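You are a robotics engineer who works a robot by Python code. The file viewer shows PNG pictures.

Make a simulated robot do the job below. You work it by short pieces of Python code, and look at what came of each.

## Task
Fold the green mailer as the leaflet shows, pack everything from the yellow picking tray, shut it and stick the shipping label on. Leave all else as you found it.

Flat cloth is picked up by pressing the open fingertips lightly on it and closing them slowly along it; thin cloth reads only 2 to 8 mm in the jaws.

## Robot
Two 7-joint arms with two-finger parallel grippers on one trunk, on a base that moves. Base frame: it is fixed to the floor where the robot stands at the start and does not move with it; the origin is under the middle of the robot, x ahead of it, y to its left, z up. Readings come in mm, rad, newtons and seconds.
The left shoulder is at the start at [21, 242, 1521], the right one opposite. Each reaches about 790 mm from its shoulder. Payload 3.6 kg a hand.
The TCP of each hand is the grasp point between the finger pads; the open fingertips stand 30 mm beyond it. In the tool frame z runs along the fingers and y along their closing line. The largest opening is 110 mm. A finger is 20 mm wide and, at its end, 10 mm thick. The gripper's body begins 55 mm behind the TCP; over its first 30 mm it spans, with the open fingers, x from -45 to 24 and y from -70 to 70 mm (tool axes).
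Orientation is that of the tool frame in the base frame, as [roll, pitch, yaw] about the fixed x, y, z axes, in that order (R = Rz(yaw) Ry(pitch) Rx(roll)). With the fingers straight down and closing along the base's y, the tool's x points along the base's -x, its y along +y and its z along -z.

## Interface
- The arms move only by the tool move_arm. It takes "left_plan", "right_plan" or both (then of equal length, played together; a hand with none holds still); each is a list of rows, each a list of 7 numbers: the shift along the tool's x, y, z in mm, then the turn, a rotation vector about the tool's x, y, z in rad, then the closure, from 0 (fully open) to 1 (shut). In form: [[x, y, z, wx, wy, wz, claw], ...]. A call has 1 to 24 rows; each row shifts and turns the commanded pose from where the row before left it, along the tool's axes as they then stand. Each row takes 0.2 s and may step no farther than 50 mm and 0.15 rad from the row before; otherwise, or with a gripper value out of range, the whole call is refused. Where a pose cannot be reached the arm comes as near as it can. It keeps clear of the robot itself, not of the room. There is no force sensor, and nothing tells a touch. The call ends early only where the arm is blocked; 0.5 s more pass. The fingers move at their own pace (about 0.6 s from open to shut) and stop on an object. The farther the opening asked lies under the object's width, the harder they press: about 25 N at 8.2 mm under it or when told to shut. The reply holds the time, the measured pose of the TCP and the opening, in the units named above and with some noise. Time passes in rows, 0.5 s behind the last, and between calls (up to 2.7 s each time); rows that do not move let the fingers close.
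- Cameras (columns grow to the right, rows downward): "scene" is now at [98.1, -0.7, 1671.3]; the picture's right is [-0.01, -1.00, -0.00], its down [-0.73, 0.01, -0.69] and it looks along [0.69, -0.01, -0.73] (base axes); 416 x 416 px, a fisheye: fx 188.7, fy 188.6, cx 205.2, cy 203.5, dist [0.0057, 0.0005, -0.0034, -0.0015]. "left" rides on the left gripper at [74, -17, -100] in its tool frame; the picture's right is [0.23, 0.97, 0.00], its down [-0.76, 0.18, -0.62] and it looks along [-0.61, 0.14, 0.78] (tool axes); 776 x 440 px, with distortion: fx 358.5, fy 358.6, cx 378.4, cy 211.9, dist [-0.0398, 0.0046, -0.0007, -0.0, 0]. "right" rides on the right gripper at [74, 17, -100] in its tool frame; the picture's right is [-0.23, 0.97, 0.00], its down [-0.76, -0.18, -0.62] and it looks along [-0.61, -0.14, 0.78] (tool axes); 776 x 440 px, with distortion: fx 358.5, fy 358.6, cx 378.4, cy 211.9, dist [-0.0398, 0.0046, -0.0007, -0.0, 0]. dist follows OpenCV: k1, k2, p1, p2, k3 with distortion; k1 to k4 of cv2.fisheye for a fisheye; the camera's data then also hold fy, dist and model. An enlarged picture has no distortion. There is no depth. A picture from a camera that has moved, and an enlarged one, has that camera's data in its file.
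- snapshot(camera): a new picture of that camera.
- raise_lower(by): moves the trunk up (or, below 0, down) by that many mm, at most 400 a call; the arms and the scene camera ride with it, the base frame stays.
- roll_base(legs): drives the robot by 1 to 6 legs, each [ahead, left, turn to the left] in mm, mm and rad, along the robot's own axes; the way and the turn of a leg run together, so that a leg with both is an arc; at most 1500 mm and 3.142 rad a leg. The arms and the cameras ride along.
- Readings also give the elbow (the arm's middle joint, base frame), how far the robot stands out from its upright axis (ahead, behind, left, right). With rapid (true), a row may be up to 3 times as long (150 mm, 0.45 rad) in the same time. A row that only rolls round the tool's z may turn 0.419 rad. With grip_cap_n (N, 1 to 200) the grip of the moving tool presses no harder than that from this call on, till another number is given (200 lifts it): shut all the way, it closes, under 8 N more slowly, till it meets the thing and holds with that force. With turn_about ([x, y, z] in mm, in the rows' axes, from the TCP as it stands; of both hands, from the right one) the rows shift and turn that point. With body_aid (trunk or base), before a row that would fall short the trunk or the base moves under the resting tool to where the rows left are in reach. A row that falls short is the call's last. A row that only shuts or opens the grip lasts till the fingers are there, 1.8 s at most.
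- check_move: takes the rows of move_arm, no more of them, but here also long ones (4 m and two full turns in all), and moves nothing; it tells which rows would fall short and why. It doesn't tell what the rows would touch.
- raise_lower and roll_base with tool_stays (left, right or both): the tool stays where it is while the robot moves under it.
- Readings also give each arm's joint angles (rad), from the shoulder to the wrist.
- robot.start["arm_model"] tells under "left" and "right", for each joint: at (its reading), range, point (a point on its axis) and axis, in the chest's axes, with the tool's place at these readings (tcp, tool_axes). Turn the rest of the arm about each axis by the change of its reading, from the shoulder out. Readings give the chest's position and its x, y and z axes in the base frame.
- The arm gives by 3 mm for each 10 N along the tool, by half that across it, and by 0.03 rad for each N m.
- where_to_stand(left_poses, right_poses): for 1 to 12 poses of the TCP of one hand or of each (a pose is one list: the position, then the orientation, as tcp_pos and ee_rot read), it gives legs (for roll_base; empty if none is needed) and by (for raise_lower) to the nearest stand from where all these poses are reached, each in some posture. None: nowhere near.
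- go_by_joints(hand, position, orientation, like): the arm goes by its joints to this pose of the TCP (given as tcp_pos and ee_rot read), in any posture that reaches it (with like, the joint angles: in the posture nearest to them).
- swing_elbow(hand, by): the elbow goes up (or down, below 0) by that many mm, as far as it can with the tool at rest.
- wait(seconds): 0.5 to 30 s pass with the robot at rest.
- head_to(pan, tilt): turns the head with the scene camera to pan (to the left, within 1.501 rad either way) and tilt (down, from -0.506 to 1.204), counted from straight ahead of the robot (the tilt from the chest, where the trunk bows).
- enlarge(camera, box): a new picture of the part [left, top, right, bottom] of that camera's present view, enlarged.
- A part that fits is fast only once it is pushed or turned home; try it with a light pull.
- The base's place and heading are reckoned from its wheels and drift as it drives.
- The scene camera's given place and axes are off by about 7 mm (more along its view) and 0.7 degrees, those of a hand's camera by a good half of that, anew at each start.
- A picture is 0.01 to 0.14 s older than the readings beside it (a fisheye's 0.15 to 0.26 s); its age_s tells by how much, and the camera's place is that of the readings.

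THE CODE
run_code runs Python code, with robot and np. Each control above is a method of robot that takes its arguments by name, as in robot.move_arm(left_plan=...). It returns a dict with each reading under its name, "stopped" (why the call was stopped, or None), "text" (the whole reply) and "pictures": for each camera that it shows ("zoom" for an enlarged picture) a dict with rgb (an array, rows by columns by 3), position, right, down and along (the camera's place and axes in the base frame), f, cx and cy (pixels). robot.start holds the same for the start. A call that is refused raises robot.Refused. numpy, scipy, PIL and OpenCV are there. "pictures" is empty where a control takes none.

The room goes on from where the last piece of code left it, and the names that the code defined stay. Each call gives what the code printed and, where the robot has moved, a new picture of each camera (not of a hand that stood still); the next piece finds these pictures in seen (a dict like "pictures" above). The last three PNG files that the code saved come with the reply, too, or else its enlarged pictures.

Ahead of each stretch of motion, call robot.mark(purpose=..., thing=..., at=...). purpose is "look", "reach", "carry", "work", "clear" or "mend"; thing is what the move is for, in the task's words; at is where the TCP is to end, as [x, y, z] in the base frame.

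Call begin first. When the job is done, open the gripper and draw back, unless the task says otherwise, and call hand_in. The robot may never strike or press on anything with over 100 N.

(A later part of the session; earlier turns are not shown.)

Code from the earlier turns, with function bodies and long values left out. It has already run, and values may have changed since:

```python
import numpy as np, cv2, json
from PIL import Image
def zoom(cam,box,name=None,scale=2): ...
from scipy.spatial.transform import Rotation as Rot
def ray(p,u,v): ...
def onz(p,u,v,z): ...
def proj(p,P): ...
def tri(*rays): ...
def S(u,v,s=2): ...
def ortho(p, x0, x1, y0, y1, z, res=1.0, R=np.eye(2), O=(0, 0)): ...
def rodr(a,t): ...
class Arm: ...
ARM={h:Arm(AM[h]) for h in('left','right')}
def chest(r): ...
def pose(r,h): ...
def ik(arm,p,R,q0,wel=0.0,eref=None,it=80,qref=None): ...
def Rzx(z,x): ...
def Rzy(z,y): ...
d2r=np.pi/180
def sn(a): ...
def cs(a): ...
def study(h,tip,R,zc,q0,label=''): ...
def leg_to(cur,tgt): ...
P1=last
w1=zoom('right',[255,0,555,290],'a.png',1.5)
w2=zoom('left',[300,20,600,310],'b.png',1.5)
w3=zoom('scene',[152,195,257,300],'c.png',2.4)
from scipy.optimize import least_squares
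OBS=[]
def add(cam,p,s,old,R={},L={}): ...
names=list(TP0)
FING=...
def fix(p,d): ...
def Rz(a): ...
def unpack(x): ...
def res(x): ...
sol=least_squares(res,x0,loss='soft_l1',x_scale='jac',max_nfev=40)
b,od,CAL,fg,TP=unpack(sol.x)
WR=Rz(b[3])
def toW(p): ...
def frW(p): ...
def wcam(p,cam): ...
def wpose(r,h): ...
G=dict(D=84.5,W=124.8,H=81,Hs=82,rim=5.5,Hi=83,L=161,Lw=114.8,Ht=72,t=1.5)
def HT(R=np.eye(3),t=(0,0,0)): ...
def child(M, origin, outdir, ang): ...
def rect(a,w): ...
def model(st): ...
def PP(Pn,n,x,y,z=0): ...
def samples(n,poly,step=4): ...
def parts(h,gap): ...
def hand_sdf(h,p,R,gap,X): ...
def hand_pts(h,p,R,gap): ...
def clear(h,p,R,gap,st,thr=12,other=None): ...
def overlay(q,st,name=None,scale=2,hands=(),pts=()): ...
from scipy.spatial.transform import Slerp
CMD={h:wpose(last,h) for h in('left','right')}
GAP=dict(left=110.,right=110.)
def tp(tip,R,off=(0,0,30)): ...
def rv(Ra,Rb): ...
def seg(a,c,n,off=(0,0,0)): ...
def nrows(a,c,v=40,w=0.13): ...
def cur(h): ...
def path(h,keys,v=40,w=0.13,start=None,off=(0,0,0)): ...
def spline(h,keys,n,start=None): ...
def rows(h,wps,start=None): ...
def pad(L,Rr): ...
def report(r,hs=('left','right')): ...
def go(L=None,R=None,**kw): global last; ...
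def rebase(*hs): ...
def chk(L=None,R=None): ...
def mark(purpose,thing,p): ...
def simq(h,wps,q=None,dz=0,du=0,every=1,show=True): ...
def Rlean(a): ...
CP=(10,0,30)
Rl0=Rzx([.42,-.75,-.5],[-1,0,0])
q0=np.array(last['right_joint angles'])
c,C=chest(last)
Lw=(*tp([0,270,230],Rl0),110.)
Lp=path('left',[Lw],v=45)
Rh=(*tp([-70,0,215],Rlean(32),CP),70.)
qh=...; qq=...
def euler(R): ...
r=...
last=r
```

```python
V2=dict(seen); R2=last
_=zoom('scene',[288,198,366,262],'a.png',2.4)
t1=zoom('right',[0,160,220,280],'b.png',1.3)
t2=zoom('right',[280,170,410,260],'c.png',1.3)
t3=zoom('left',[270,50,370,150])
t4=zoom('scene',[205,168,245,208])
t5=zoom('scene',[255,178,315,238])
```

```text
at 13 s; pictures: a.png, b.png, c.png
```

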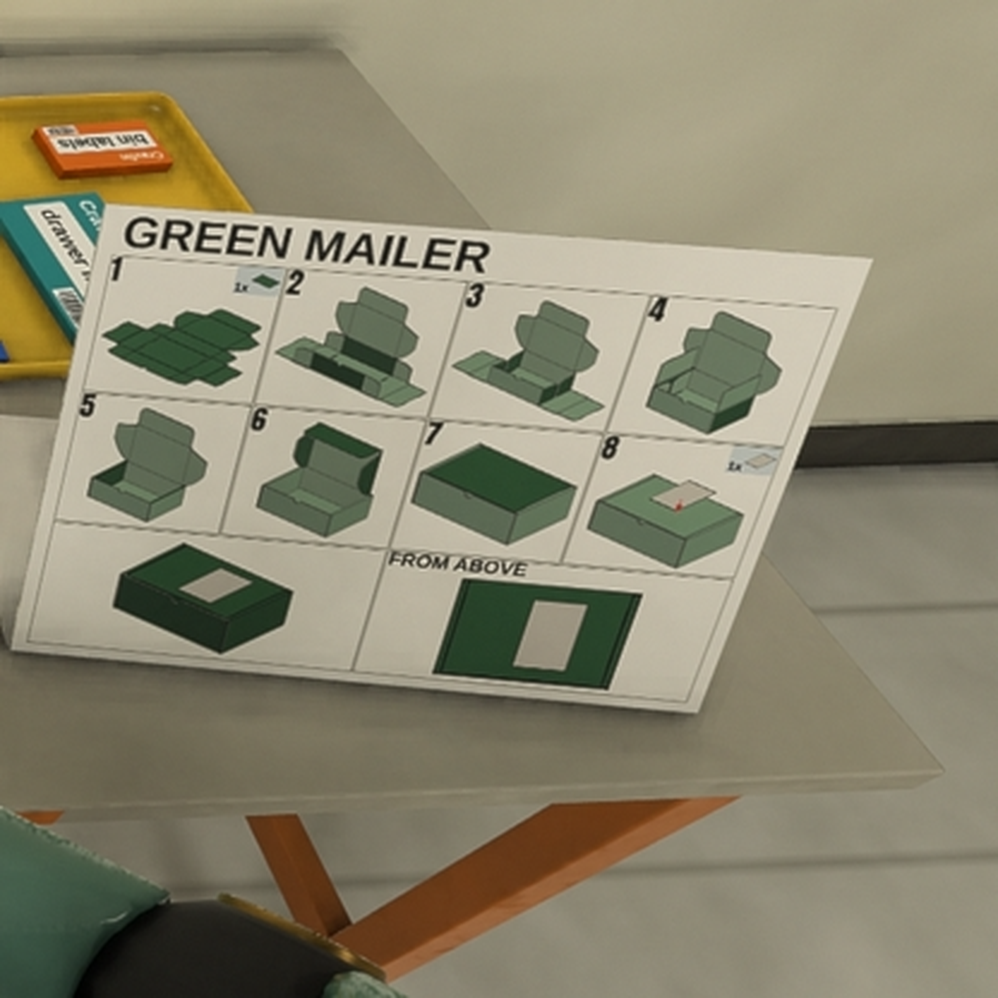

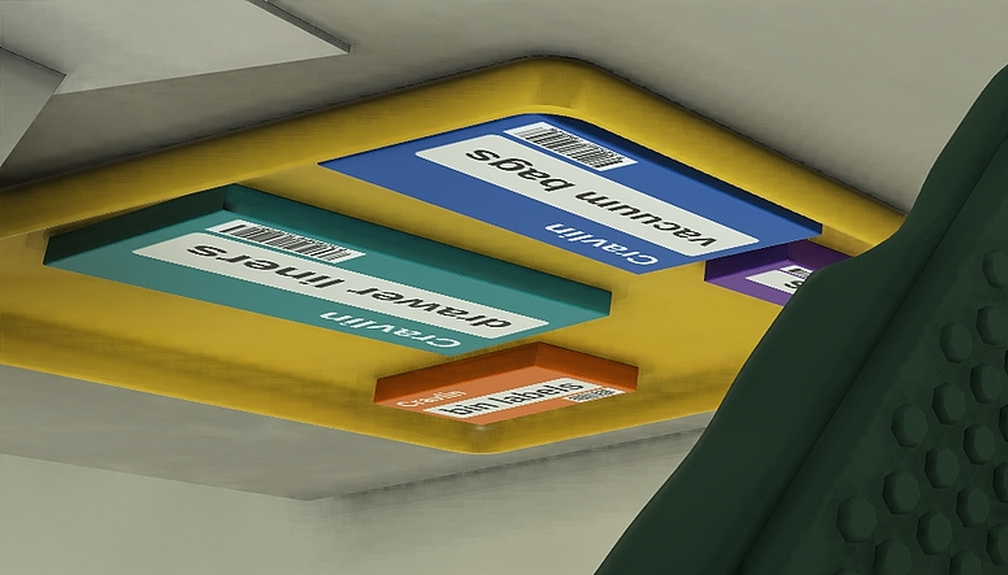

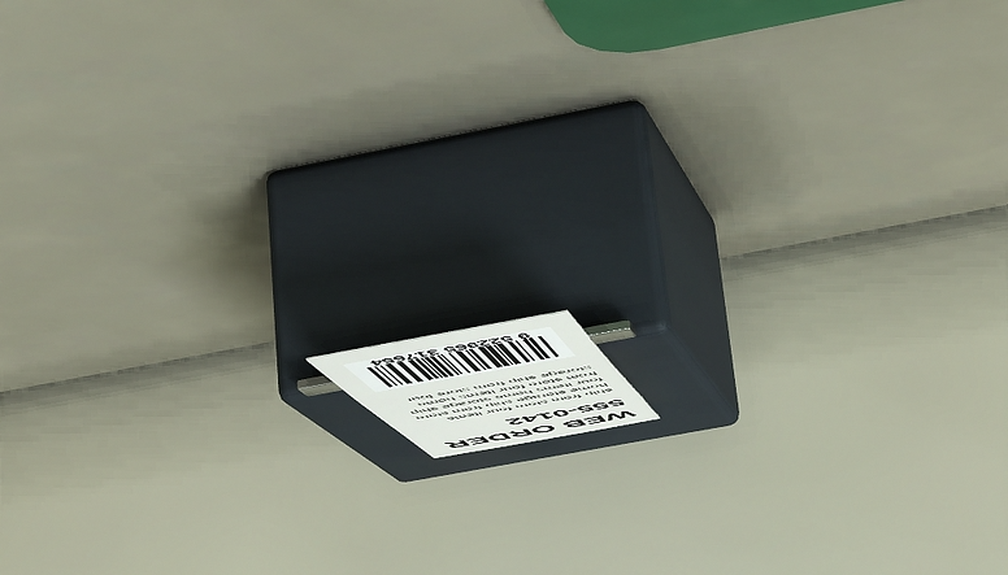

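```python
mark('reach','green mailer',Rh[0]-[0,0,140])
r=robot.raise_lower(by=-140); last=r; print(r['text']); rebase('left','right')
r=robot.raise_lower(by=-210,tool_stays='both'); last=r; print(r['text']); report(r)
```

```text
time_s: 15.4
left_tcp_pos: [807.7, 268.9, 900.8]
left_ee_rot: [-2.114, 0.237, 3.087]
left_finger_gap: 109.9
left_joint angles: [0.375, 0.346, 0.124, 0.979, 1.803, -1.515, 0.11]
left_elbow: [518.3, 462.3, 1079.1]
right_tcp_pos: [630.3, 26.8, 902.0]
right_ee_rot: [3.138, 0.56, 2.717]
right_finger_gap: 110.0
right_joint angles: [0.506, 0.086, -1.073, 1.471, 0.436, -1.599, 1.545]
right_elbow: [292.0, -86.4, 1073.7]
trunk travel left (down, up): [-460.0, 303.0]
robot x, y, heading: [228.8, 215.0, -0.44]
stands out: [526.0, 318.0, 492.0, 312.0]
chest position: [239.8, 208.2, 1346.2]
chest axes: [[0.9042, -0.4251, -0.0422], [0.4255, 0.905, -0.0001], [0.0382, -0.0179, 0.9991]]
head pan, tilt: [-0.007, 0.813]
time_s: 18.5
left_tcp_pos: [808.2, 269.1, 901.2]
left_ee_rot: [-2.114, 0.237, 3.087]
left_finger_gap: 109.9
left_joint angles: [0.297, 0.59, 0.113, 1.705, 1.953, -1.583, 0.738]
left_elbow: [531.1, 531.9, 931.0]
right_tcp_pos: [629.5, 26.1, 902.2]
right_ee_rot: [3.138, 0.56, 2.718]
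right_finger_gap: 110.0
right_joint angles: [0.49, -0.117, -0.789, 1.97, 0.668, -2.4, 1.587]
right_elbow: [324.2, -35.6, 894.8]
right hand out of reach, approached as far as the arm can: row 1
trunk travel left (down, up): [-295.0, 468.0]
robot x, y, heading: [228.8, 215.0, -0.44]
stands out: [526.0, 318.0, 496.0, 301.0]
chest position: [275.0, 190.0, 1183.0]
chest axes: [[0.8946, -0.4206, -0.1511], [0.4255, 0.905, -0.0001], [0.1368, -0.0642, 0.9885]]
head pan, tilt: [-0.007, 0.813]
t 18.5 stopped: None | ['right hand out of reach, approached as far as the arm can: row 1']
 left: tcp [-13.5 293.9 105.7] err [0.4 0.4 0.4] rot [0. 0. 0.] gap 109.9 q [0.297, 0.59, 0.113, 1.705, 1.953, -1.583, 0.738] elbow [-374.  421.  136.]
 right: tcp [-77.3  -0.9 106.7] err [-0.4 -1.   0.2] rot [0. 0. 1.] gap 110.0 q [0.49, -0.117, -0.789, 1.97, 0.668, -2.4, 1.587] elbow [-331. -182.   99.]
at 19 s; pictures: scene, right, left
```

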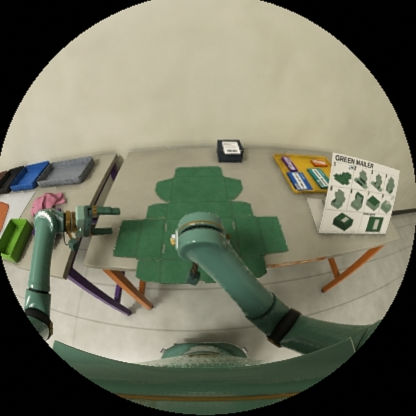

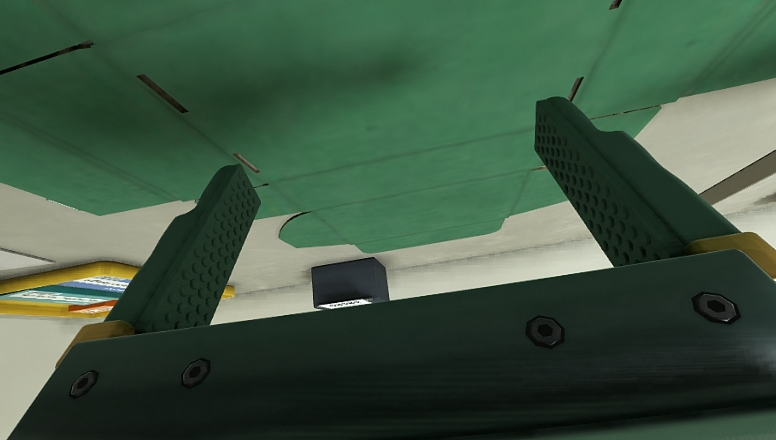

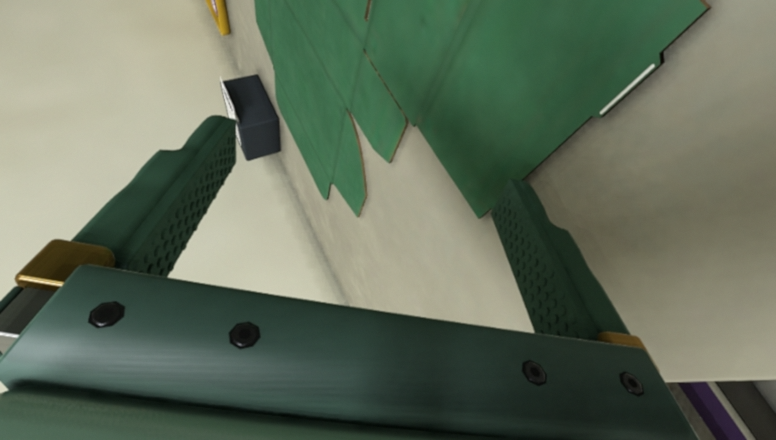

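```python
V3=dict(seen); R3=last
add('right',V2['right'],1,0,R=dict(slotB=(249,27),slitB=(267,61),rimB=(193,79),innB=(119,95),earBtip=(236,112),notchB=(303,106),dustA=(293,162),lidC=(342,160)),L=dict(lidC=(486,130),dustA=(536,116),dustB=(549,86),notchB=(500,59)))
add('right',V3['right'],1,0,R=dict(slitF=(93,45),slotF=(163,93),slotB=(247,163),slitB=(268,184),innB=(100,216),notchB=(305,213),dustA=(296,248),lidC=(354,245)),L=dict(lidC=(505,218),slotB=(576,88),rimB=(677,100)))
add('left',V2['left'],1,0,L=dict(slitB=(492,25),rimB=(543,86),innB=(610,158),earBtip=(502,125),notchB=(457,84),dustA=(446,183),lidC=(411,155)))
add('left',V3['left'],1,0,L=dict(slitB=(367,52),rimB=(414,125),innB=(479,219),innF=(710,7),earBtip=(390,163),notchB=(350,112),dustA=(360,217),lidC=(331,183)))
sol=least_squares(res,sol.x,loss='soft_l1',x_scale='jac',max_nfev=30)
b2,od,CAL2,fg,TP=unpack(sol.x)
np.set_printoptions(precision=3)
print(b2,od,fg,np.sqrt(np.mean(res(sol.x)**2))); print(CAL2)
cov=np.linalg.inv(sol.jac.T@sol.jac); print('sd',np.sqrt(np.diag(cov))[:4])
np.set_printoptions(precision=1)
for n in names: print(n,TP[n],end='; ')
print(); print(frW(b2[:3]),(b2[3]-b[3])/d2r)
E=[onz(fix(w2,CAL2['left']),*S(*uv,1.5),b2[2]-1.5) for uv in((595,124),(1025,228))]+[onz(fix(w1,CAL2['right']),*S(*uv,1.5),b2[2]-1.5) for uv in((443,168),(0,288))]
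for e in E: print(frW(e))
```

```text
[699.498  -3.159 799.942  -0.421] [ 2.997  2.355 -0.001] [ 9.741 28.664] 1.9104844027988137
{'scene': array([-0.38 , -0.357,  1.051,  0.007,  0.013,  0.007]), 'left': array([ 1.551, -2.892,  1.797, -0.003,  0.   , -0.007]), 'right': array([-2.427, -1.321, 12.665, -0.002, -0.008,  0.   ])}
sd [0.504 0.48  0.509 0.001]
slitF [-84.5 124.5]; slitB [ 84.5 124.8]; earFtip [-146.4  200. ]; earFch [-158.9  175.3]; earBtip [146.2 201.3]; earBch [157.1 177.3]; rimF [-84.4 208.2]; rimB [ 82.5 208.9]; innF [-77.3 293.8]; innB [ 75.7 294.9]; slotF [-44.4 120.3]; slotB [ 42.5 120.7]; frontC [-164.1  123.5]; notchB [165.9 118.8]; lidC [325.  114.2]; dustA [292.2 188.3]; dustB [234.4 188.2]; 
[-1.4  1.   4.4] 0.023552447173423068
[-119.7  203.9    2.9]
[-118.2  406.7    2.9]
[-120.7 -201.3    2.9]
[-119.9 -408.4    2.9]
at 19 s; pictures: none, as the robot has not moved
```

```python
CAL=CAL2; b=b2; TZ=798.4; WR=Rz(b[3]); WO=np.array([b[0],b[1],TZ]); UE=-120.0
rebase('left','right')
def lidpose(st,s0,v0,psi,eta,gap,n0=-1.0,side=1):
    M=model(st)['B'][0]; s_,v_,n_=M[:3,0],M[:3,1]*side,M[:3,2]
    z=s_*sn(psi)*cs(eta)-v_*cs(psi)*cs(eta)-n_*sn(eta); R=Rzy(z,-n_*side)
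    return (*tp(M[:3,3]+s_*s0+v_*v0+n_*n0,R,(0,side*gap/2,30)),gap)
BU=-84.
Rpre=Rzy([sn(25)*cs(13),-cs(25)*cs(13),-sn(13)],[0,0,-1])
Lpre=(*tp([95,215,17],Rpre,(0,55,30)),110.)
Lin=(*tp([142,112,17],Rpre,(0,55,30)),110.)
for st in(dict(),dict(u=-40),dict(u=BU),dict(u=BU,tilt=15,pivot=UE),dict(u=BU,tilt=15,pivot=UE,B=-30,lid=10)):
    print(st,'| pre:',clear('left',*Lpre,st),'| in:',clear('left',*Lin,st) if 'tilt' in st else '')
hold=(*tp([BU+15,-70,0],Rlean(42),CP),66.)
LP=[]
for th,psi,eta,g in[(8,25,13,110),(20,22,10,100),(35,14,8,80),(50,5,8,60),(70,-6,8,40),(90,-16,8,30),(105,-21,8,30),(120,-25,8,30),(130,-28,8,30)]:
    st=dict(u=BU,B=th,dL=10); w=lidpose(st,140,108,psi,eta,g); LP.append(w)
    print(th,clear('left',*w,st,other=('right',*hold)),'|| R:',clear('right',*hold,st))
Lp=path('left',[Lpre,Lin]+LP); chk(L=Lp); qq=simq('left',Lp,every=3)
Rp=path('right',[(*tp([-70,0,0],Rlean(32),CP),70.),(*tp([-70+BU,0,-8],Rlean(32),CP),70.),hold]); chk(R=Rp); qq=simq('right',Rp)
```

```text
{} | pre: fin+/iL:4 fin+/TABLE:6 tip+/TABLE:7 tip+/rL:8 tip+/sL:8 tip+/iL:9 | in: 
{'u': -40} | pre: fin+/TABLE:6 tip+/TABLE:7 | in: 
{'u': -84.0} | pre: fin+/TABLE:6 tip+/TABLE:7 | in: 
{'u': -84.0, 'tilt': 15, 'pivot': -120.0} | pre: fin+/TABLE:6 tip+/TABLE:7 | in: body/dL:5 fin+/TABLE:6 tip+/TABLE:7
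{'u': -84.0, 'tilt': 15, 'pivot': -120.0, 'B': -30, 'lid': 10} | pre: fin+/TABLE:6 tip+/TABLE:7 | in: fin+/dL:-1 tip+/lid:1 tip+/dL:2 fin+/TABLE:6 tip+/TABLE:7
8 fin+/dL:-5 tip+/dL:-2 tip+/lid:-1 fin+/TABLE:6 body/eBL:8 tip+/TABLE:9 || R: tip+/base:-1 tip-/base:-1 tip+/TABLE:0 tip-/TABLE:0 tip-/sR:12
20 fin+/dL:-1 tip+/dL:-1 tip+/lid:-1 body/eBL:11 || R: tip+/base:-1 tip-/base:-1 tip+/TABLE:0 tip-/TABLE:0 tip-/sR:12
35 tip+/lid:-0 tip+/dL:-0 fin+/dL:0 body/dL:10 || R: tip+/base:-1 tip-/base:-1 tip+/TABLE:0 tip-/TABLE:0 tip-/sR:12
50 tip+/dL:-0 tip+/lid:-0 fin+/dL:1 body/dL:6 || R: tip+/base:-1 tip-/base:-1 tip+/TABLE:0 tip-/TABLE:0 tip-/sR:12
70 tip+/lid:-0 tip+/dL:-0 body/dL:0 fin+/dL:1 || R: tip+/base:-1 tip-/base:-1 tip+/TABLE:0 tip-/TABLE:0 tip-/sR:12
90 body/dL:-8 tip+/dL:-0 tip+/lid:-0 fin+/dL:0 || R: tip+/base:-1 tip-/base:-1 tip+/TABLE:0 tip-/TABLE:0 tip-/sR:12
105 body/dL:-12 tip+/lid:-1 tip+/dL:-0 fin+/dL:0 || R: tip+/base:-1 tip-/base:-1 tip+/TABLE:0 tip-/TABLE:0 tip-/sR:12
120 body/dL:-16 tip+/dL:-1 tip+/lid:-1 fin+/dL:-0 || R: tip+/base:-1 tip-/base:-1 tip+/TABLE:0 tip-/TABLE:0 tip-/sR:12
130 body/dL:-18 tip+/dL:-1 tip+/lid:-1 fin+/dL:-1 || R: wrist/tuck:-6 wrist/lid:-2 tip+/base:-1 tip-/base:-1 tip+/TABLE:0 tip-/TABLE:0 body/lid:2 body/dR:2 neck/lid:5 neck/dR:5 neck/tuck:10 tip-/sR:12
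32 rows: every row is in reach
0 [0.38, 0.53, 0.07, 1.57, 1.98, -1.57, 0.71] elbow [-349.  402.  128.] wrist [-66. 429. 180.] 
3 [0.65, 0.34, 0.02, 1.08, 2.07, -1.56, 0.56] elbow [-274.  345.  137.] wrist [ 10. 398. 120.] 
6 [0.81, 0.14, -0.06, 0.9, 1.87, -1.38, 0.47] elbow [-231.  283.  154.] wrist [ 57. 295. 120.] 
9 [0.71, 0.12, 0.01, 1.02, 1.95, -1.4, 0.22] elbow [-253.  278.  134.] wrist [ 34. 296. 107.] 
12 [0.7, 0.12, 0.06, 1.02, 2.12, -1.6, -0.02] elbow [-255.  280.  133.] wrist [ 31. 310. 107.] 
15 [0.71, 0.15, 0.05, 1.07, 2.2, -1.77, -0.16] elbow [-254.  288.  135.] wrist [ 33. 319. 124.] 
18 [0.67, 0.17, 0.04, 1.23, 2.21, -1.87, -0.28] elbow [-265.  296.  129.] wrist [ 22. 322. 151.] 
21 [0.58, 0.19, 0.05, 1.47, 2.16, -1.92, -0.4] elbow [-288.  302.  115.] wrist [ -7. 320. 182.] 
24 [0.43, 0.17, 0.09, 1.76, 2.04, -1.94, -0.58] elbow [-330.  297.   94.] wrist [-62. 314. 201.] 
27 [0.26, 0.08, 0.17, 1.97, 1.93, -1.95, -0.82] elbow [-379.  273.   76.] wrist [-117.  308.  194.] 
30 [0.09, -0.07, 0.26, 2.1, 1.83, -1.94, -1.18] elbow [-434.  230.   69.] wrist [-171.  301.  169.] 
31 [0.04, -0.13, 0.29, 2.13, 1.81, -1.93, -1.32] elbow [-451.  212.   70.] wrist [-189.  298.  158.] 
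8 rows: every row is in reach
0 [0.5, -0.03, -0.87, 1.91, 0.62, -2.23, 1.6] elbow [-327. -211.   96.] wrist [-177.   -1.  228.] 
1 [0.51, 0.04, -0.94, 1.84, 0.57, -2.08, 1.6] elbow [-326. -229.   95.] wrist [-178.   -0.  192.] 
2 [0.44, 0.05, -0.97, 1.92, 0.54, -2.12, 1.64] elbow [-346. -232.   87.] wrist [-206.   -0.  189.] 
3 [0.38, 0.06, -1.0, 1.98, 0.5, -2.16, 1.67] elbow [-367. -234.   80.] wrist [-234.   -0.  187.] 
4 [0.31, 0.07, -1.04, 2.04, 0.46, -2.19, 1.71] elbow [-387. -238.   75.] wrist [-262.   -0.  184.] 
5 [0.37, 0.16, -1.03, 2.05, 0.46, -2.1, 1.68] elbow [-369. -265.   81.] wrist [-245.  -23.  180.] 
6 [0.43, 0.25, -1.02, 2.05, 0.45, -1.99, 1.65] elbow [-353. -293.   89.] wrist [-227.  -47.  175.] 
7 [0.48, 0.33, -1.02, 2.04, 0.43, -1.88, 1.63] elbow [-340. -318.  100.] wrist [-209.  -70.  170.]
at 19 s; pictures: scene
```

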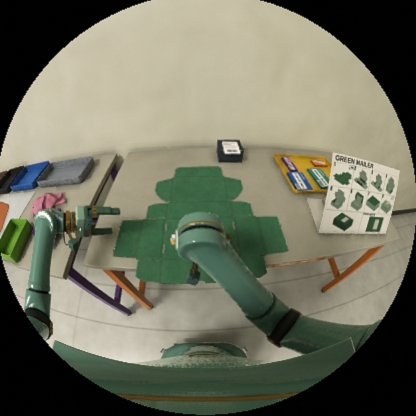

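```python
A1=(*tp([-70,0,12],Rlean(32),CP),70.); A2=(*tp([-70,0,-0.5],Rlean(32),CP),70.)
mark('reach','green mailer',A2[0])
Rp=path('right',[A1],v=25)+path('right',[A2],v=5,start=A1)
r=go(R=Rp)
def contact(h,off=CP):
    p,R=wpose(last,h); return p+R@np.array(off,float)
print(contact('right'))
```

```text
t 19.9 stopped: None | []
 left: tcp [-12.  292.1 102.5] err [-0.1 -0.8 -0.3] rot [0. 0. 0.] gap 109.9 q [0.298, 0.59, 0.112, 1.705, 1.953, -1.583, 0.74] elbow [-372.  420.  133.]
 right: tcp [-77.3   1.6  36.5] err [0.1 1.6 6.3] rot [-1. -7. -3.] gap 70.1 q [0.503, 0.026, -0.93, 1.854, 0.559, -2.093, 1.6] elbow [-329. -229.   95.]
[-69.7   1.6   5.8]
at 20 s; pictures: scene, right
```

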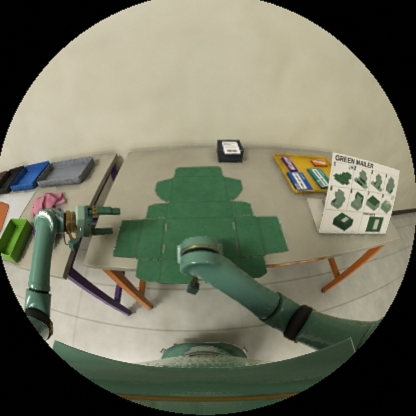

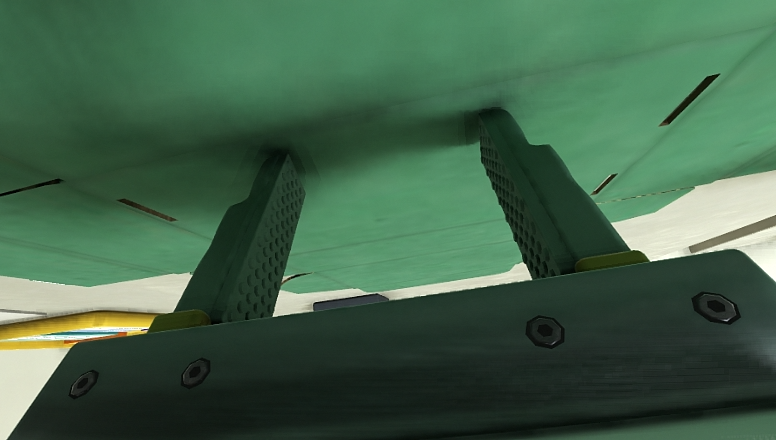

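```python
V4=dict(seen); R4=last
s1=zoom('right',[0,110,330,310],'a.png',1.5)
s2=zoom('right',[440,50,776,260],'b.png',1.5)
```

```text
at 20 s; pictures: a.png, b.png
```

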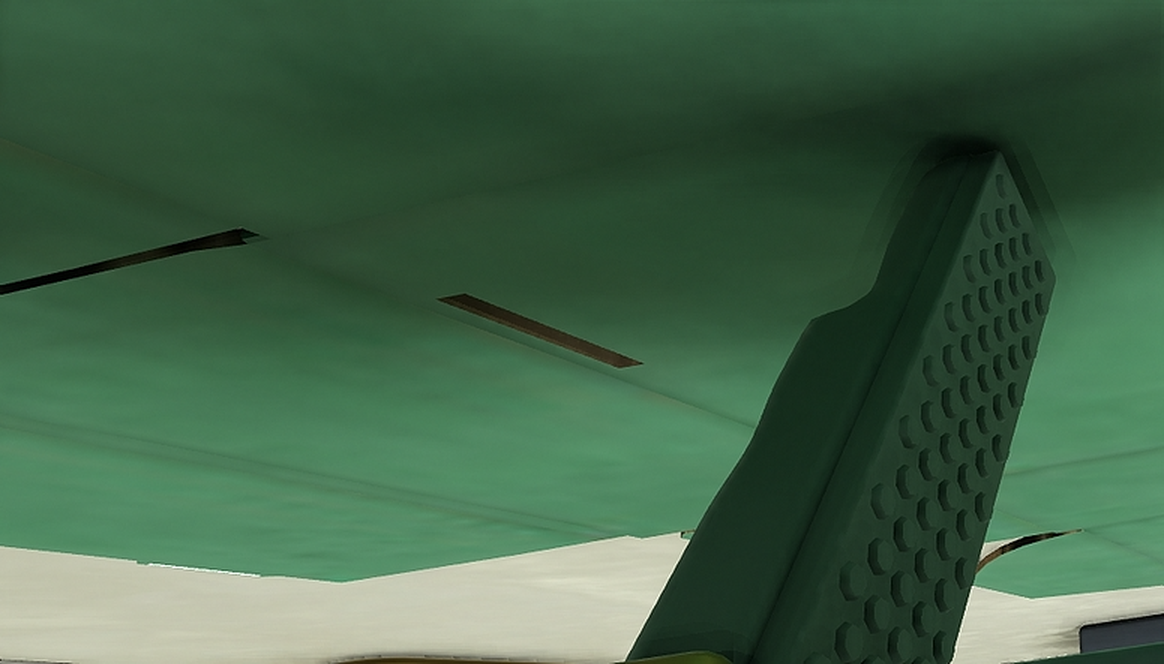

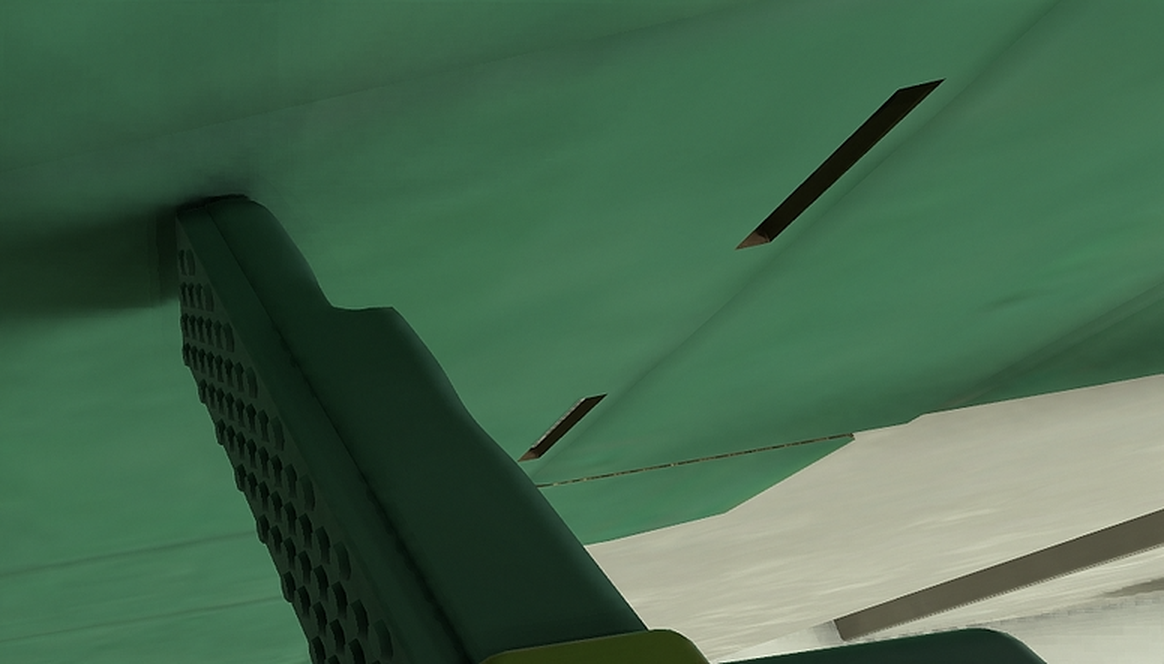

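```python
def diag(a,b_,c,d):
    H=lambda p: np.array([p[0],p[1],1.]); x=np.cross(np.cross(H(a),H(c)),np.cross(H(b_),H(d))); return tuple(x[:2]/x[2])
add('right',s1,1.5,0,R=dict(slitF=(256,235),slotF=diag((437,299),(464,293),(643,363),(620,368)),innB=(345,582),dustA=(1030,598)))
add('right',s2,1.5,0,L=dict(slotF=diag((897,90),(945,78),(772,241),(736,249)),slotB=diag((585,398),(606,394),(534,458),(518,461)),earBtip=(725,513),rimB=(910,423)))
FING2=[(c_,p_,s_,h_,L_,P1,110) for c_,p_,s_,h_,L_ in FING]+[('right',s1,1.5,'right',[((1000,151),(1,-1)),((1056,280),(-1,-1))],R4,70),('right',s2,1.5,'right',[((176,210),(1,1)),((183,358),(-1,1))],R4,70)]
def fix(p,d):
    q=dict(p); M=np.stack([p['right'],p['down'],p['along']],1); M=Rot.from_matrix(M).as_matrix()
    q['position']=np.array(p['position'])+M@d[:3]; M2=M@Rot.from_rotvec(d[3:6]).as_matrix()
    if len(d)>6: q['f']=p['f']*(1+d[6]); q['fy']=p.get('fy',p['f'])*(1+d[6])
    q['right'],q['down'],q['along']=M2.T; return q
def unpack2(x):
    b,od,cal,fg,TP=unpack(x[:-3]); cal={k:np.r_[v,f] for (k,v),f in zip(cal.items(),x[-3:])}; return b,od,cal,fg,TP
def res2(x,zfix,verbose=False):
    b,od,cal,fg,TP=unpack2(x); out=[]; cache={}
    for cam,p,old,n,side,uv in OBS:
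        X=np.array([b[0],b[1],b[2]])+Rz(b[3])@np.array([TP[n][0],side*TP[n][1],0])
        if old: X=b[:3]+Rz(od[2])@(X-b[:3])+[od[0],od[1],0]
        if id(p) not in cache: cache[id(p)]=fix(p,cal[cam])
        q=cache[id(p)]; dist=np.linalg.norm(X-q['position'])
        e=(proj(q,X)[0]-uv)*dist/p['f']/(1.2 if cam=='scene' else 0.7); out+=list(e)
        if verbose and np.abs(e).max()>3.5: print(cam,n,side,e)
    for cam,p,s,h,L,rr,gp in FING2:
        tp_,R=pose(rr,h); q=fix(p,cal[cam])
        for uv,(sx,sy) in L:
            X=tp_+R@np.array([sx*fg[0],sy*gp/2,fg[1]]); e=(proj(q,X)[0]-S(*uv,s))*150/p['f']/0.4; out+=list(e)
            if verbose and np.abs(e).max()>2: print('fing',cam,e)
    for h,uv,sy in(('left',(320,678),-1),('right',(714,694),1)):
        tp_,R=pose(P1,h); X=tp_+R@np.array([10,sy*60,30]); out+=list((proj(fix(w3,cal['scene']),X)[0]-S(*uv,2.4))*700/w3['f']/2)
    out+=list(cal['scene']/np.array([5,5,9,.01,.01,.01,.01]))+list(cal['left']/np.array([3,3,5,.006,.006,.006,.01]))+list(cal['right']/np.array([3,3,5,.006,.006,.006,.01]))
    out+=[(fg[0]-10)/1,(fg[1]-30)/.7,(TP['slitF'][0]+TP['slitB'][0])*10]+list(od/np.array([10,10,.02]))+[(b[2]-804.2)*zfix]
    return np.array(out)
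np.set_printoptions(precision=3)
for zf in(0,3):
    so=least_squares(res2,np.r_[sol.x,0,0,0],args=(zf,),loss='soft_l1',x_scale='jac',max_nfev=25)
    b3,od,CAL3,fg,TP=unpack2(so.x); print(zf,b3,fg,so.cost,CAL3); res2(so.x,zf,True)
np.set_printoptions(precision=1)
for n in names: print(n,TP[n],end='; ')
```

```text
0 [699.386  -2.994 801.311  -0.42 ] [ 9.856 29.135] 249.57589862923976 {'scene': array([-0.231,  0.048,  5.919,  0.007,  0.013,  0.006, -0.005]), 'left': array([ 1.22 , -3.606,  3.571, -0.005,  0.001, -0.008, -0.006]), 'right': array([-2.323, -1.197, 13.849, -0.004, -0.007, -0.001, -0.005])}
right notchB -1 [-4.147  1.734]
left notchB 1 [4.845 2.285]
scene notchB 1 [-3.694 -0.8  ]
left rimB -1 [-3.837 -0.84 ]
right earBtip -1 [-5.837 -1.009]
right lidC -1 [4.485 3.301]
right lidC 1 [-0.656  3.668]
right dustA 1 [  7.787 -16.125]
right dustB 1 [-0.841 -5.658]
right notchB -1 [ 6.71  -1.284]
right lidC -1 [-3.957 -0.839]
right lidC 1 [ 6.318 -0.639]
right slotB 1 [-2.637  5.286]
left slitB 1 [-7.169 -1.415]
left rimB 1 [-4.56  -0.222]
left innB 1 [-4.207  0.086]
left earBtip 1 [-3.555 -0.428]
left notchB 1 [-8.803 -4.785]
left dustA 1 [-6.352 -0.003]
right slitF -1 [-3.899  0.519]
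fing right [-0.661 -3.209]
fing right [0.605 4.622]
fing right [1.617 5.176]
fing right [-0.368  5.812]
fing right [0.408 4.452]
3 [699.252  -2.847 802.036  -0.419] [ 9.943 28.757] 256.20156019858257 {'scene': array([ 0.059, -0.048,  6.04 ,  0.007,  0.012,  0.006, -0.005]), 'left': array([ 1.164, -3.499,  3.313, -0.005,  0.001, -0.009, -0.007]), 'right': array([-2.452, -0.746, 13.497, -0.003, -0.006, -0.001, -0.005])}
right notchB -1 [-4.178  1.628]
left notchB 1 [4.892 2.245]
scene notchB 1 [-3.675 -0.784]
left rimB -1 [-3.674 -0.884]
right earBtip -1 [-5.818 -1.076]
right lidC -1 [4.331 3.167]
right lidC 1 [-0.475  3.565]
right dustA 1 [  7.831 -16.03 ]
right dustB 1 [-0.807 -5.551]
right notchB -1 [ 6.751 -1.18 ]
right lidC -1 [-4.118 -0.742]
right lidC 1 [ 6.493 -0.508]
right slotB 1 [-2.523  5.573]
left slitB 1 [-7.646 -1.491]
left rimB 1 [-5.082 -0.266]
left innB 1 [-4.736  0.016]
left earBtip 1 [-4.029 -0.43 ]
left notchB 1 [-9.259 -4.86 ]
left dustA 1 [-6.858  0.029]
left slitB 1 [-2.97  -3.662]
right slitF -1 [-3.699  0.773]
fing right [-0.106 -2.595]
fing right [-0.655 -3.951]
fing left [-1.269  2.379]
fing right [0.512 3.766]
fing right [1.645 4.773]
fing right [-0.354  5.034]
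fing right [0.389 4.159]
slitF [-84.1 123.9]; slitB [ 84.1 124.5]; earFtip [-146.1  199.4]; earFch [-158.5  174.9]; earBtip [145.8 201.2]; earBch [156.8 176.9]; rimF [-84.3 207.6]; rimB [ 82.2 208.4]; innF [-76.8 293.2]; innB [ 75.4 294.2]; slotF [-44.2 119.8]; slotB [ 42.3 120.3]; frontC [-163.7  123.1]; notchB [165.3 118.6]; lidC [324.  114.4]; dustA [291.3 188.3]; dustB [233.8 187.9];
at 20 s; pictures: none, as the robot has not moved
```

```python
CAL=CAL3; b=b3
old={h:(toW(CMD[h][0]),WR@CMD[h][1]) for h in CMD}
TZ=801.5; WR=Rz(b[3]); WO=np.array([b[0],b[1],TZ])
CMD={h:(frW(old[h][0]),WR.T@old[h][1]) for h in old}
G.update(D=84.2,W=124.2,H=81,L=159,Lw=114.4)
c0=contact('right'); cc=CMD['right'][0]+CMD['right'][1]@np.array(CP); print(c0,cc)
Rr=CMD['right'][1]
B1=(*tp([cc[0]-4,cc[1],c0[2]-3.2],Rr,CP),70.); B2=(*tp([cc[0]+BU,cc[1],c0[2]-3.7],Rr,CP),70.)
Rp=seg(cur('right'),B1,1)+seg(B1,B2,7)
Lpre=(*tp([95,218,19],Rpre,(0,55,30)),110.)
Lp=spline('left',[(*tp([75,228,45],Rpre,(0,55,30)),110.),Lpre],8)
for i,w in enumerate(Lp): print(clear('left',*w,dict(u=BU*i/7)))
mark('work','green mailer',B2[0])
r=go(L=Lp,R=Rp); print(contact('right'))
```

```text
[-69.3   1.5   2.7] [-69.6  -0.1  -3.6]







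fin+/TABLE:8 tip+/TABLE:9
t 22.0 stopped: None | []
 left: tcp [ 87.8 234.4  78.1] err [-0.1  1.1 -1.2] rot [ 2. -0.  3.] gap 109.9 q [0.642, 0.356, 0.007, 1.105, 2.082, -1.545, 0.572] elbow [-274.  353.  134.]
 right: tcp [-159.6    1.    29.1] err [ 1.5  1.1 -0.7] rot [-1. -2. -1.] gap 70.1 q [0.297, 0.044, -1.014, 2.065, 0.463, -2.225, 1.684] elbow [-392. -229.   71.]
[-152.1    1.    -1.6]
at 22 s; pictures: scene, right, left
```

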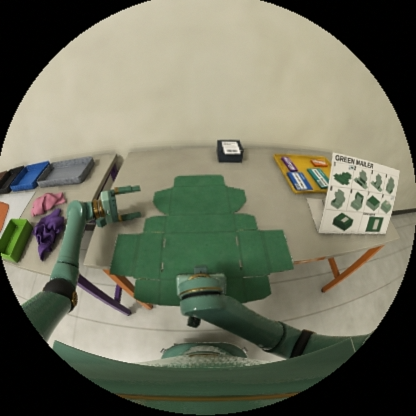

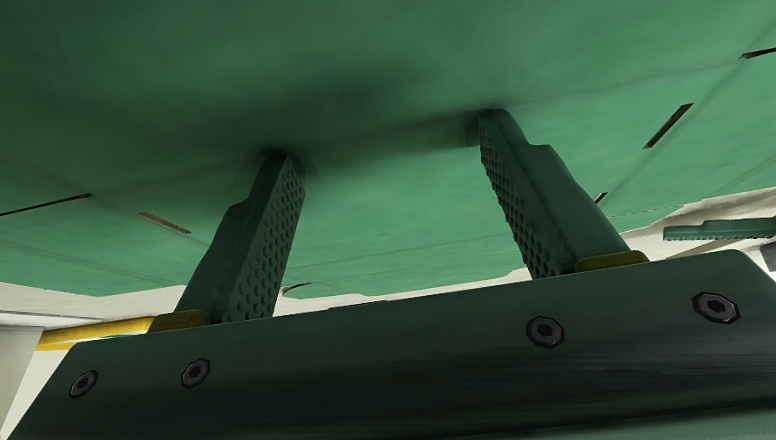

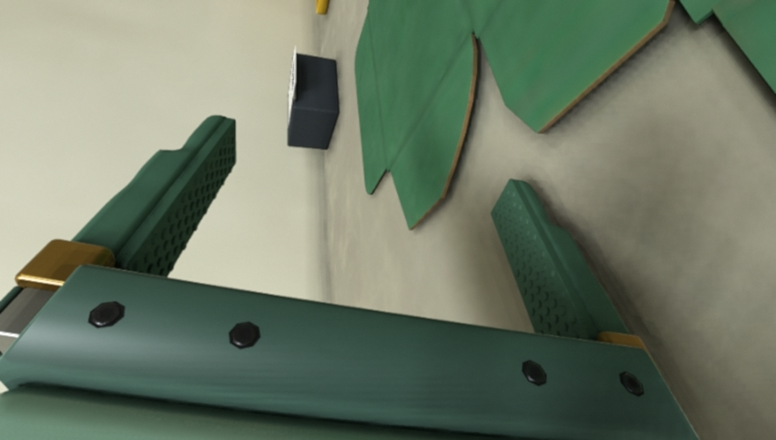

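```python
def LM(name):
    # name: landmark + side letter
    n,sd=name[:-1],name[-1]; k=1 if sd=='L' else -1; D,W=G['D'],G['W']
    T={'baseF':('base',-D,k*W),'baseB':('base',D,k*W),'slotF':('base',-43.2,k*120),'slotB':('base',43.2,k*120),
       'frontC':('F',80,-k*(W-1)),'backC':('B',G['H'],k*(W-1)),'notch':('lid',0,k*G['Lw']),'lidC':('lid',G['L'],k*G['Lw']),
       'eFtip':('eF'+sd,78,k*62.5),'eFch':('eF'+sd,53,k*74.5),'eFlow':('eF'+sd,78,k*2),
       'eBtip':('eB'+sd,78,-k*62.5),'eBch':('eB'+sd,53,-k*74.5),'eBlow':('eB'+sd,78,-k*2),
       'dustA':('d'+sd,73.5,-k*126),'dustB':('d'+sd,73.5,-k*68.5),
       'rimF':('s'+sd,84,k*84),'rimB':('s'+sd,84,-k*84),'innF':('i'+sd,G['Hi']-1,k*76.5),'innB':('i'+sd,G['Hi']-1,-k*76.5),
       'tuckC':('tuck',G['Ht']-4,k*104),'thumb':('F',71,0)}
    return T[n]
def fit(obs,st0,free,sig=None,verbose=True):
    # obs: list of (camera in work frame, scale, {landmark:(u,v)})
    def mk(x): s=dict(st0); s.update(zip(free,x)); return s
    x0=np.array([st0.get(k,0.) for k in free],float)
    def f(x):
        Pn=model(mk(x)); o=[]
        for q,s,D in obs:
            for n,uv in D.items():
                X=PP(Pn,*LM(n)); o+=list((proj(q,X)[0]-S(*uv,s))*np.linalg.norm(X-q['position'])/q['f'])
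        return np.r_[o,(x-x0)/np.array([(sig or {}).get(k,60) for k in free])]
    so=least_squares(f,x0,loss='soft_l1',f_scale=1.5); st=mk(so.x)
    if verbose:
        sd=np.sqrt(np.diag(np.linalg.pinv(so.jac.T@so.jac)))
        print({k:f'{st[k]:.1f}+-{s_:.1f}' for k,s_ in zip(free,sd)})
        e=f(so.x); i=0
        for q,s,D in obs:
            print('  ',{n:tuple(np.round(e[i+2*j:i+2*j+2]).astype(int).tolist()) for j,n in enumerate(D)}); i+=2*len(D)
    return {k:float(v) for k,v in st.items()}
def sc(cam): return wcam(seen[cam],cam)
ST=fit([(sc('left'),1,dict(eBtipL=(540,131),notchL=(475,34),dustAL=(411,228),dustBL=(443,196),lidCL=(386,170),tuckCL=(370,193))),
        (sc('right'),1,dict(slotFR=(166,223),baseFR=(92,194),slotFL=(667,127),baseFL=(742,57),innBR=(98,296),dustAR=(284,298)))],
       dict(u=-83,tilt=6,pivot=UE),['u','v','yaw','tilt','B','lid','dL','eBL'],sig=dict(dL=3,eBL=3))
Pn=model(ST)
for n in('baseBL','notchL','dustBL','dustAL','lidCL','tuckCL'): print(n,PP(Pn,*LM(n)))
_=overlay(sc('left'),ST,'a.png',1.5)
zz=zoom('scene',[100,160,300,330]); _=overlay(wcam(zz,'scene'),ST,'b.png',2.3)
```

```text
{'u': '-69.1+-0.5', 'v': '-1.1+-0.5', 'yaw': '-0.5+-0.2', 'tilt': '1.9+-0.4', 'B': '-5.5+-1.3', 'lid': '2.8+-1.4', 'dL': '-0.6+-0.9', 'eBL': '-1.7+-1.0'}
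   {'eBtipL': (0, 1), 'notchL': (-1, -4), 'dustAL': (0, 0), 'dustBL': (0, 0), 'lidCL': (1, -2), 'tuckCL': (-3, -3)}
   {'slotFR': (1, 0), 'baseFR': (-1, 0), 'slotFL': (-1, 1), 'baseFL': (2, 0), 'innBR': (1, 0), 'dustAR': (23, -3)}
baseBL [ 16.2 122.3   6.1]
notchL [ 96.9 111.8   1. ]
dustBL [166.1 184.6  -0.6]
dustAL [223.6 184.1  -1.4]
lidCL [255.9 110.3  -1.2]
tuckCL [323.8  99.3  -2.2]
at 22 s; pictures: a.png, b.png
```

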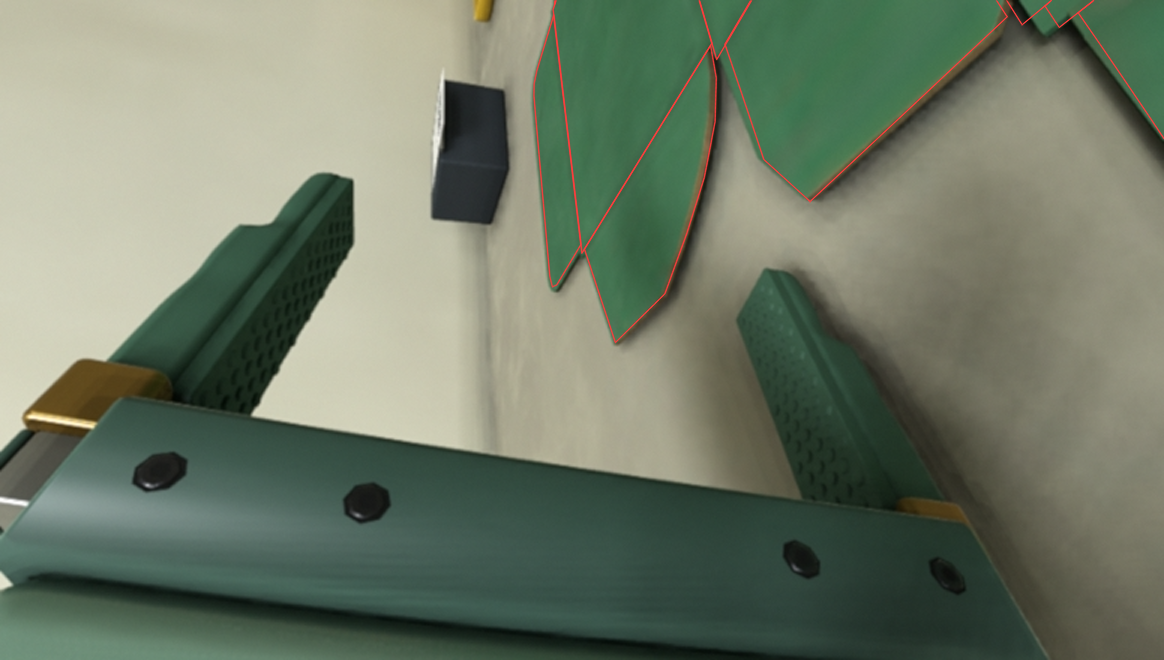

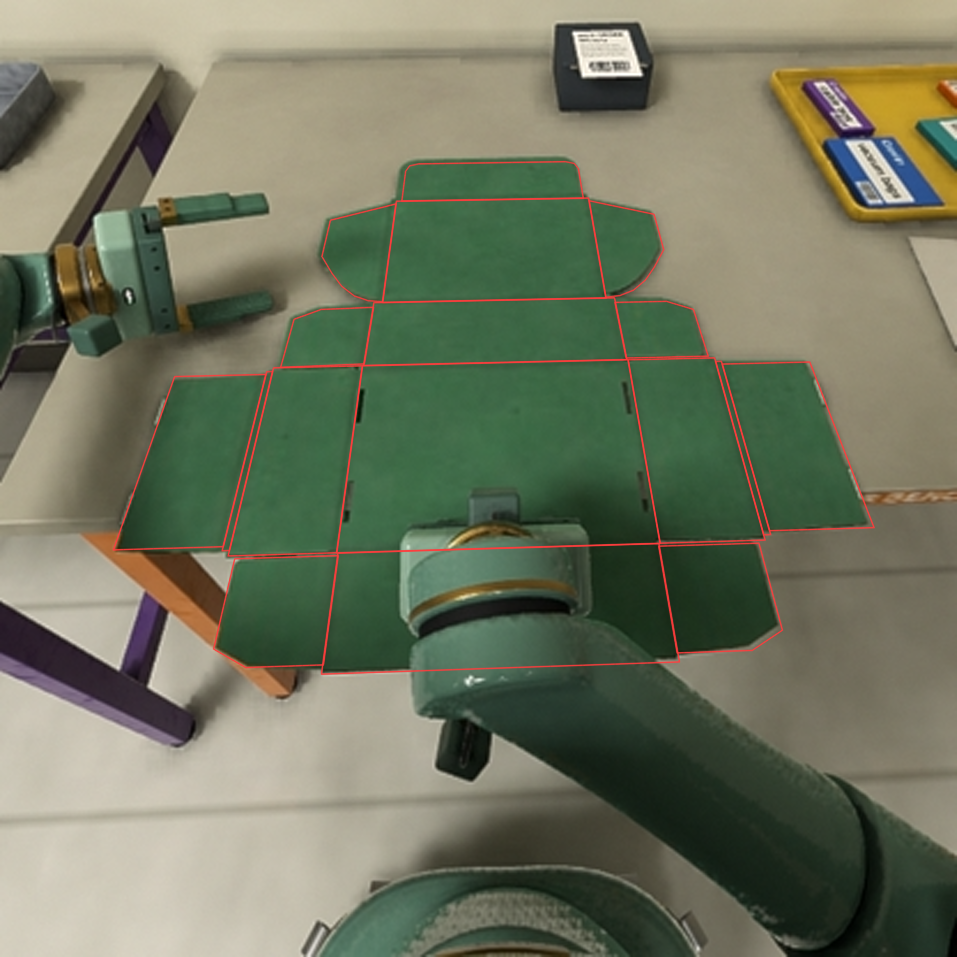

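```python
cc=CMD['right'][0]+CMD['right'][1]@np.array(CP)
B3=(*tp(cc+[3,0,-9],Rr,CP),70.)
mark('work','green mailer',B3[0])
r=go(R=seg(cur('right'),B3,4)); print(contact('right'))
def snap(cam):
    p=robot.snapshot(camera=cam)['pictures'][cam]; return p
pl=snap('left'); Image.fromarray(pl['rgb']).resize((1164,660),Image.LANCZOS).save('a.png')
```

```text
t 23.2 stopped: None | []
 left: tcp [ 87.9 234.3  77.9] err [-0.   1.  -1.4] rot [4. 2. 3.] gap 109.9 q [0.641, 0.358, 0.007, 1.107, 2.079, -1.541, 0.572] elbow [-274.  353.  134.]
 right: tcp [-157.9    0.8   20.8] err [0.1 0.8 0. ] rot [ 1. -0. -1.] gap 70.1 q [0.302, 0.058, -1.025, 2.04, 0.452, -2.187, 1.684] elbow [-390. -234.   69.]
[-150.5    0.8   -9.9]
at 23 s; pictures: scene, right, a.png
```

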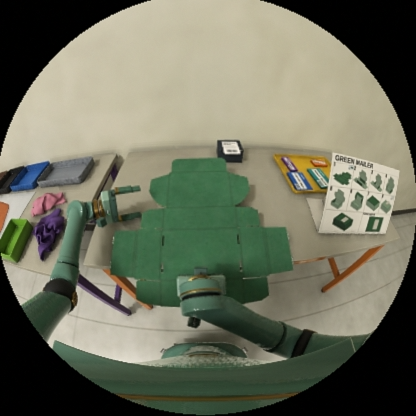

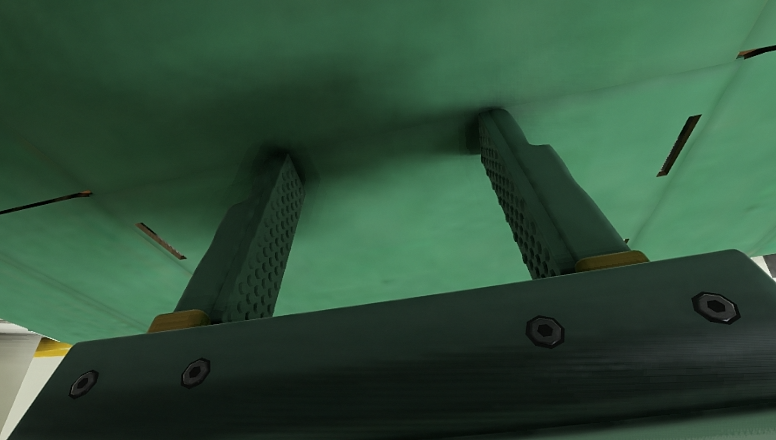

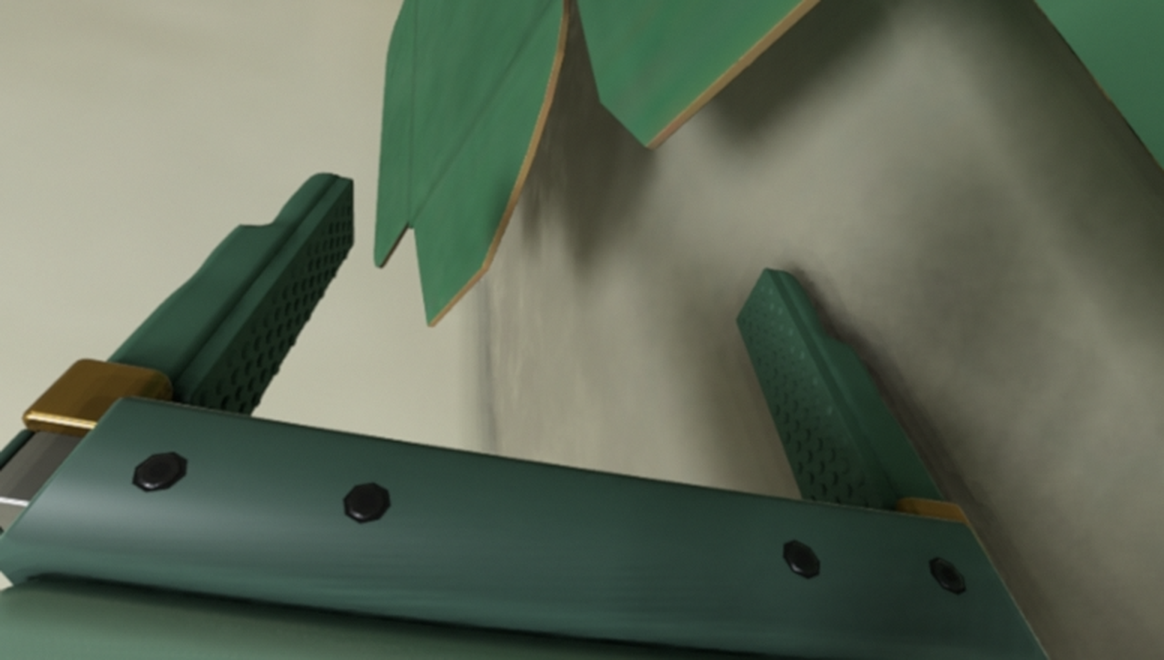

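```python
ST=fit([(wcam(pl,'left'),1.5,dict(eBtipL=(648,147),eBchL=(601,103),dustAL=(429,324),dustBL=(484,268),lidCL=(411,226),tuckCL=(377,266))),
        (sc('right'),1,dict(slotFR=(163,242),baseFR=(92,194),slotFL=(679,146),baseFL=(738,57)))],
       dict(ST,tilt=18),['u','v','yaw','tilt','B','lid','dL','eBL','tuck'],sig=dict(dL=3,eBL=3,tuck=3))
Pn=model(ST)
for n in('baseBL','notchL','dustBL','dustAL','lidCL','tuckCL'): print(n,PP(Pn,*LM(n)))
_=overlay(wcam(pl,'left'),ST,'a.png',1.5)
zz=zoom('scene',[100,150,300,330]); _=overlay(wcam(zz,'scene'),ST,'b.png',2.3)
```

```text
{'u': '-68.3+-0.5', 'v': '-1.8+-0.4', 'yaw': '-0.1+-0.1', 'tilt': '21.9+-1.0', 'B': '-13.7+-3.0', 'lid': '6.4+-2.7', 'dL': '0.0+-1.0', 'eBL': '-2.6+-1.7', 'tuck': '0.8+-1.4'}
   {'eBtipL': (-1, 0), 'eBchL': (1, 0), 'dustAL': (0, 1), 'dustBL': (0, 0), 'lidCL': (0, 0), 'tuckCL': (0, 0)}
   {'slotFR': (0, 3), 'baseFR': (-1, 0), 'slotFL': (0, 3), 'baseFL': (1, -1)}
baseBL [  5.6 122.3  52.3]
notchL [ 85.8 112.4  63.9]
dustBL [152.1 185.8  81.3]
dustAL [207.8 185.8  95.8]
lidCL [239.6 112.2 104.1]
tuckCL [305.2 101.8 122.2]
at 23 s; pictures: a.png, b.png
```

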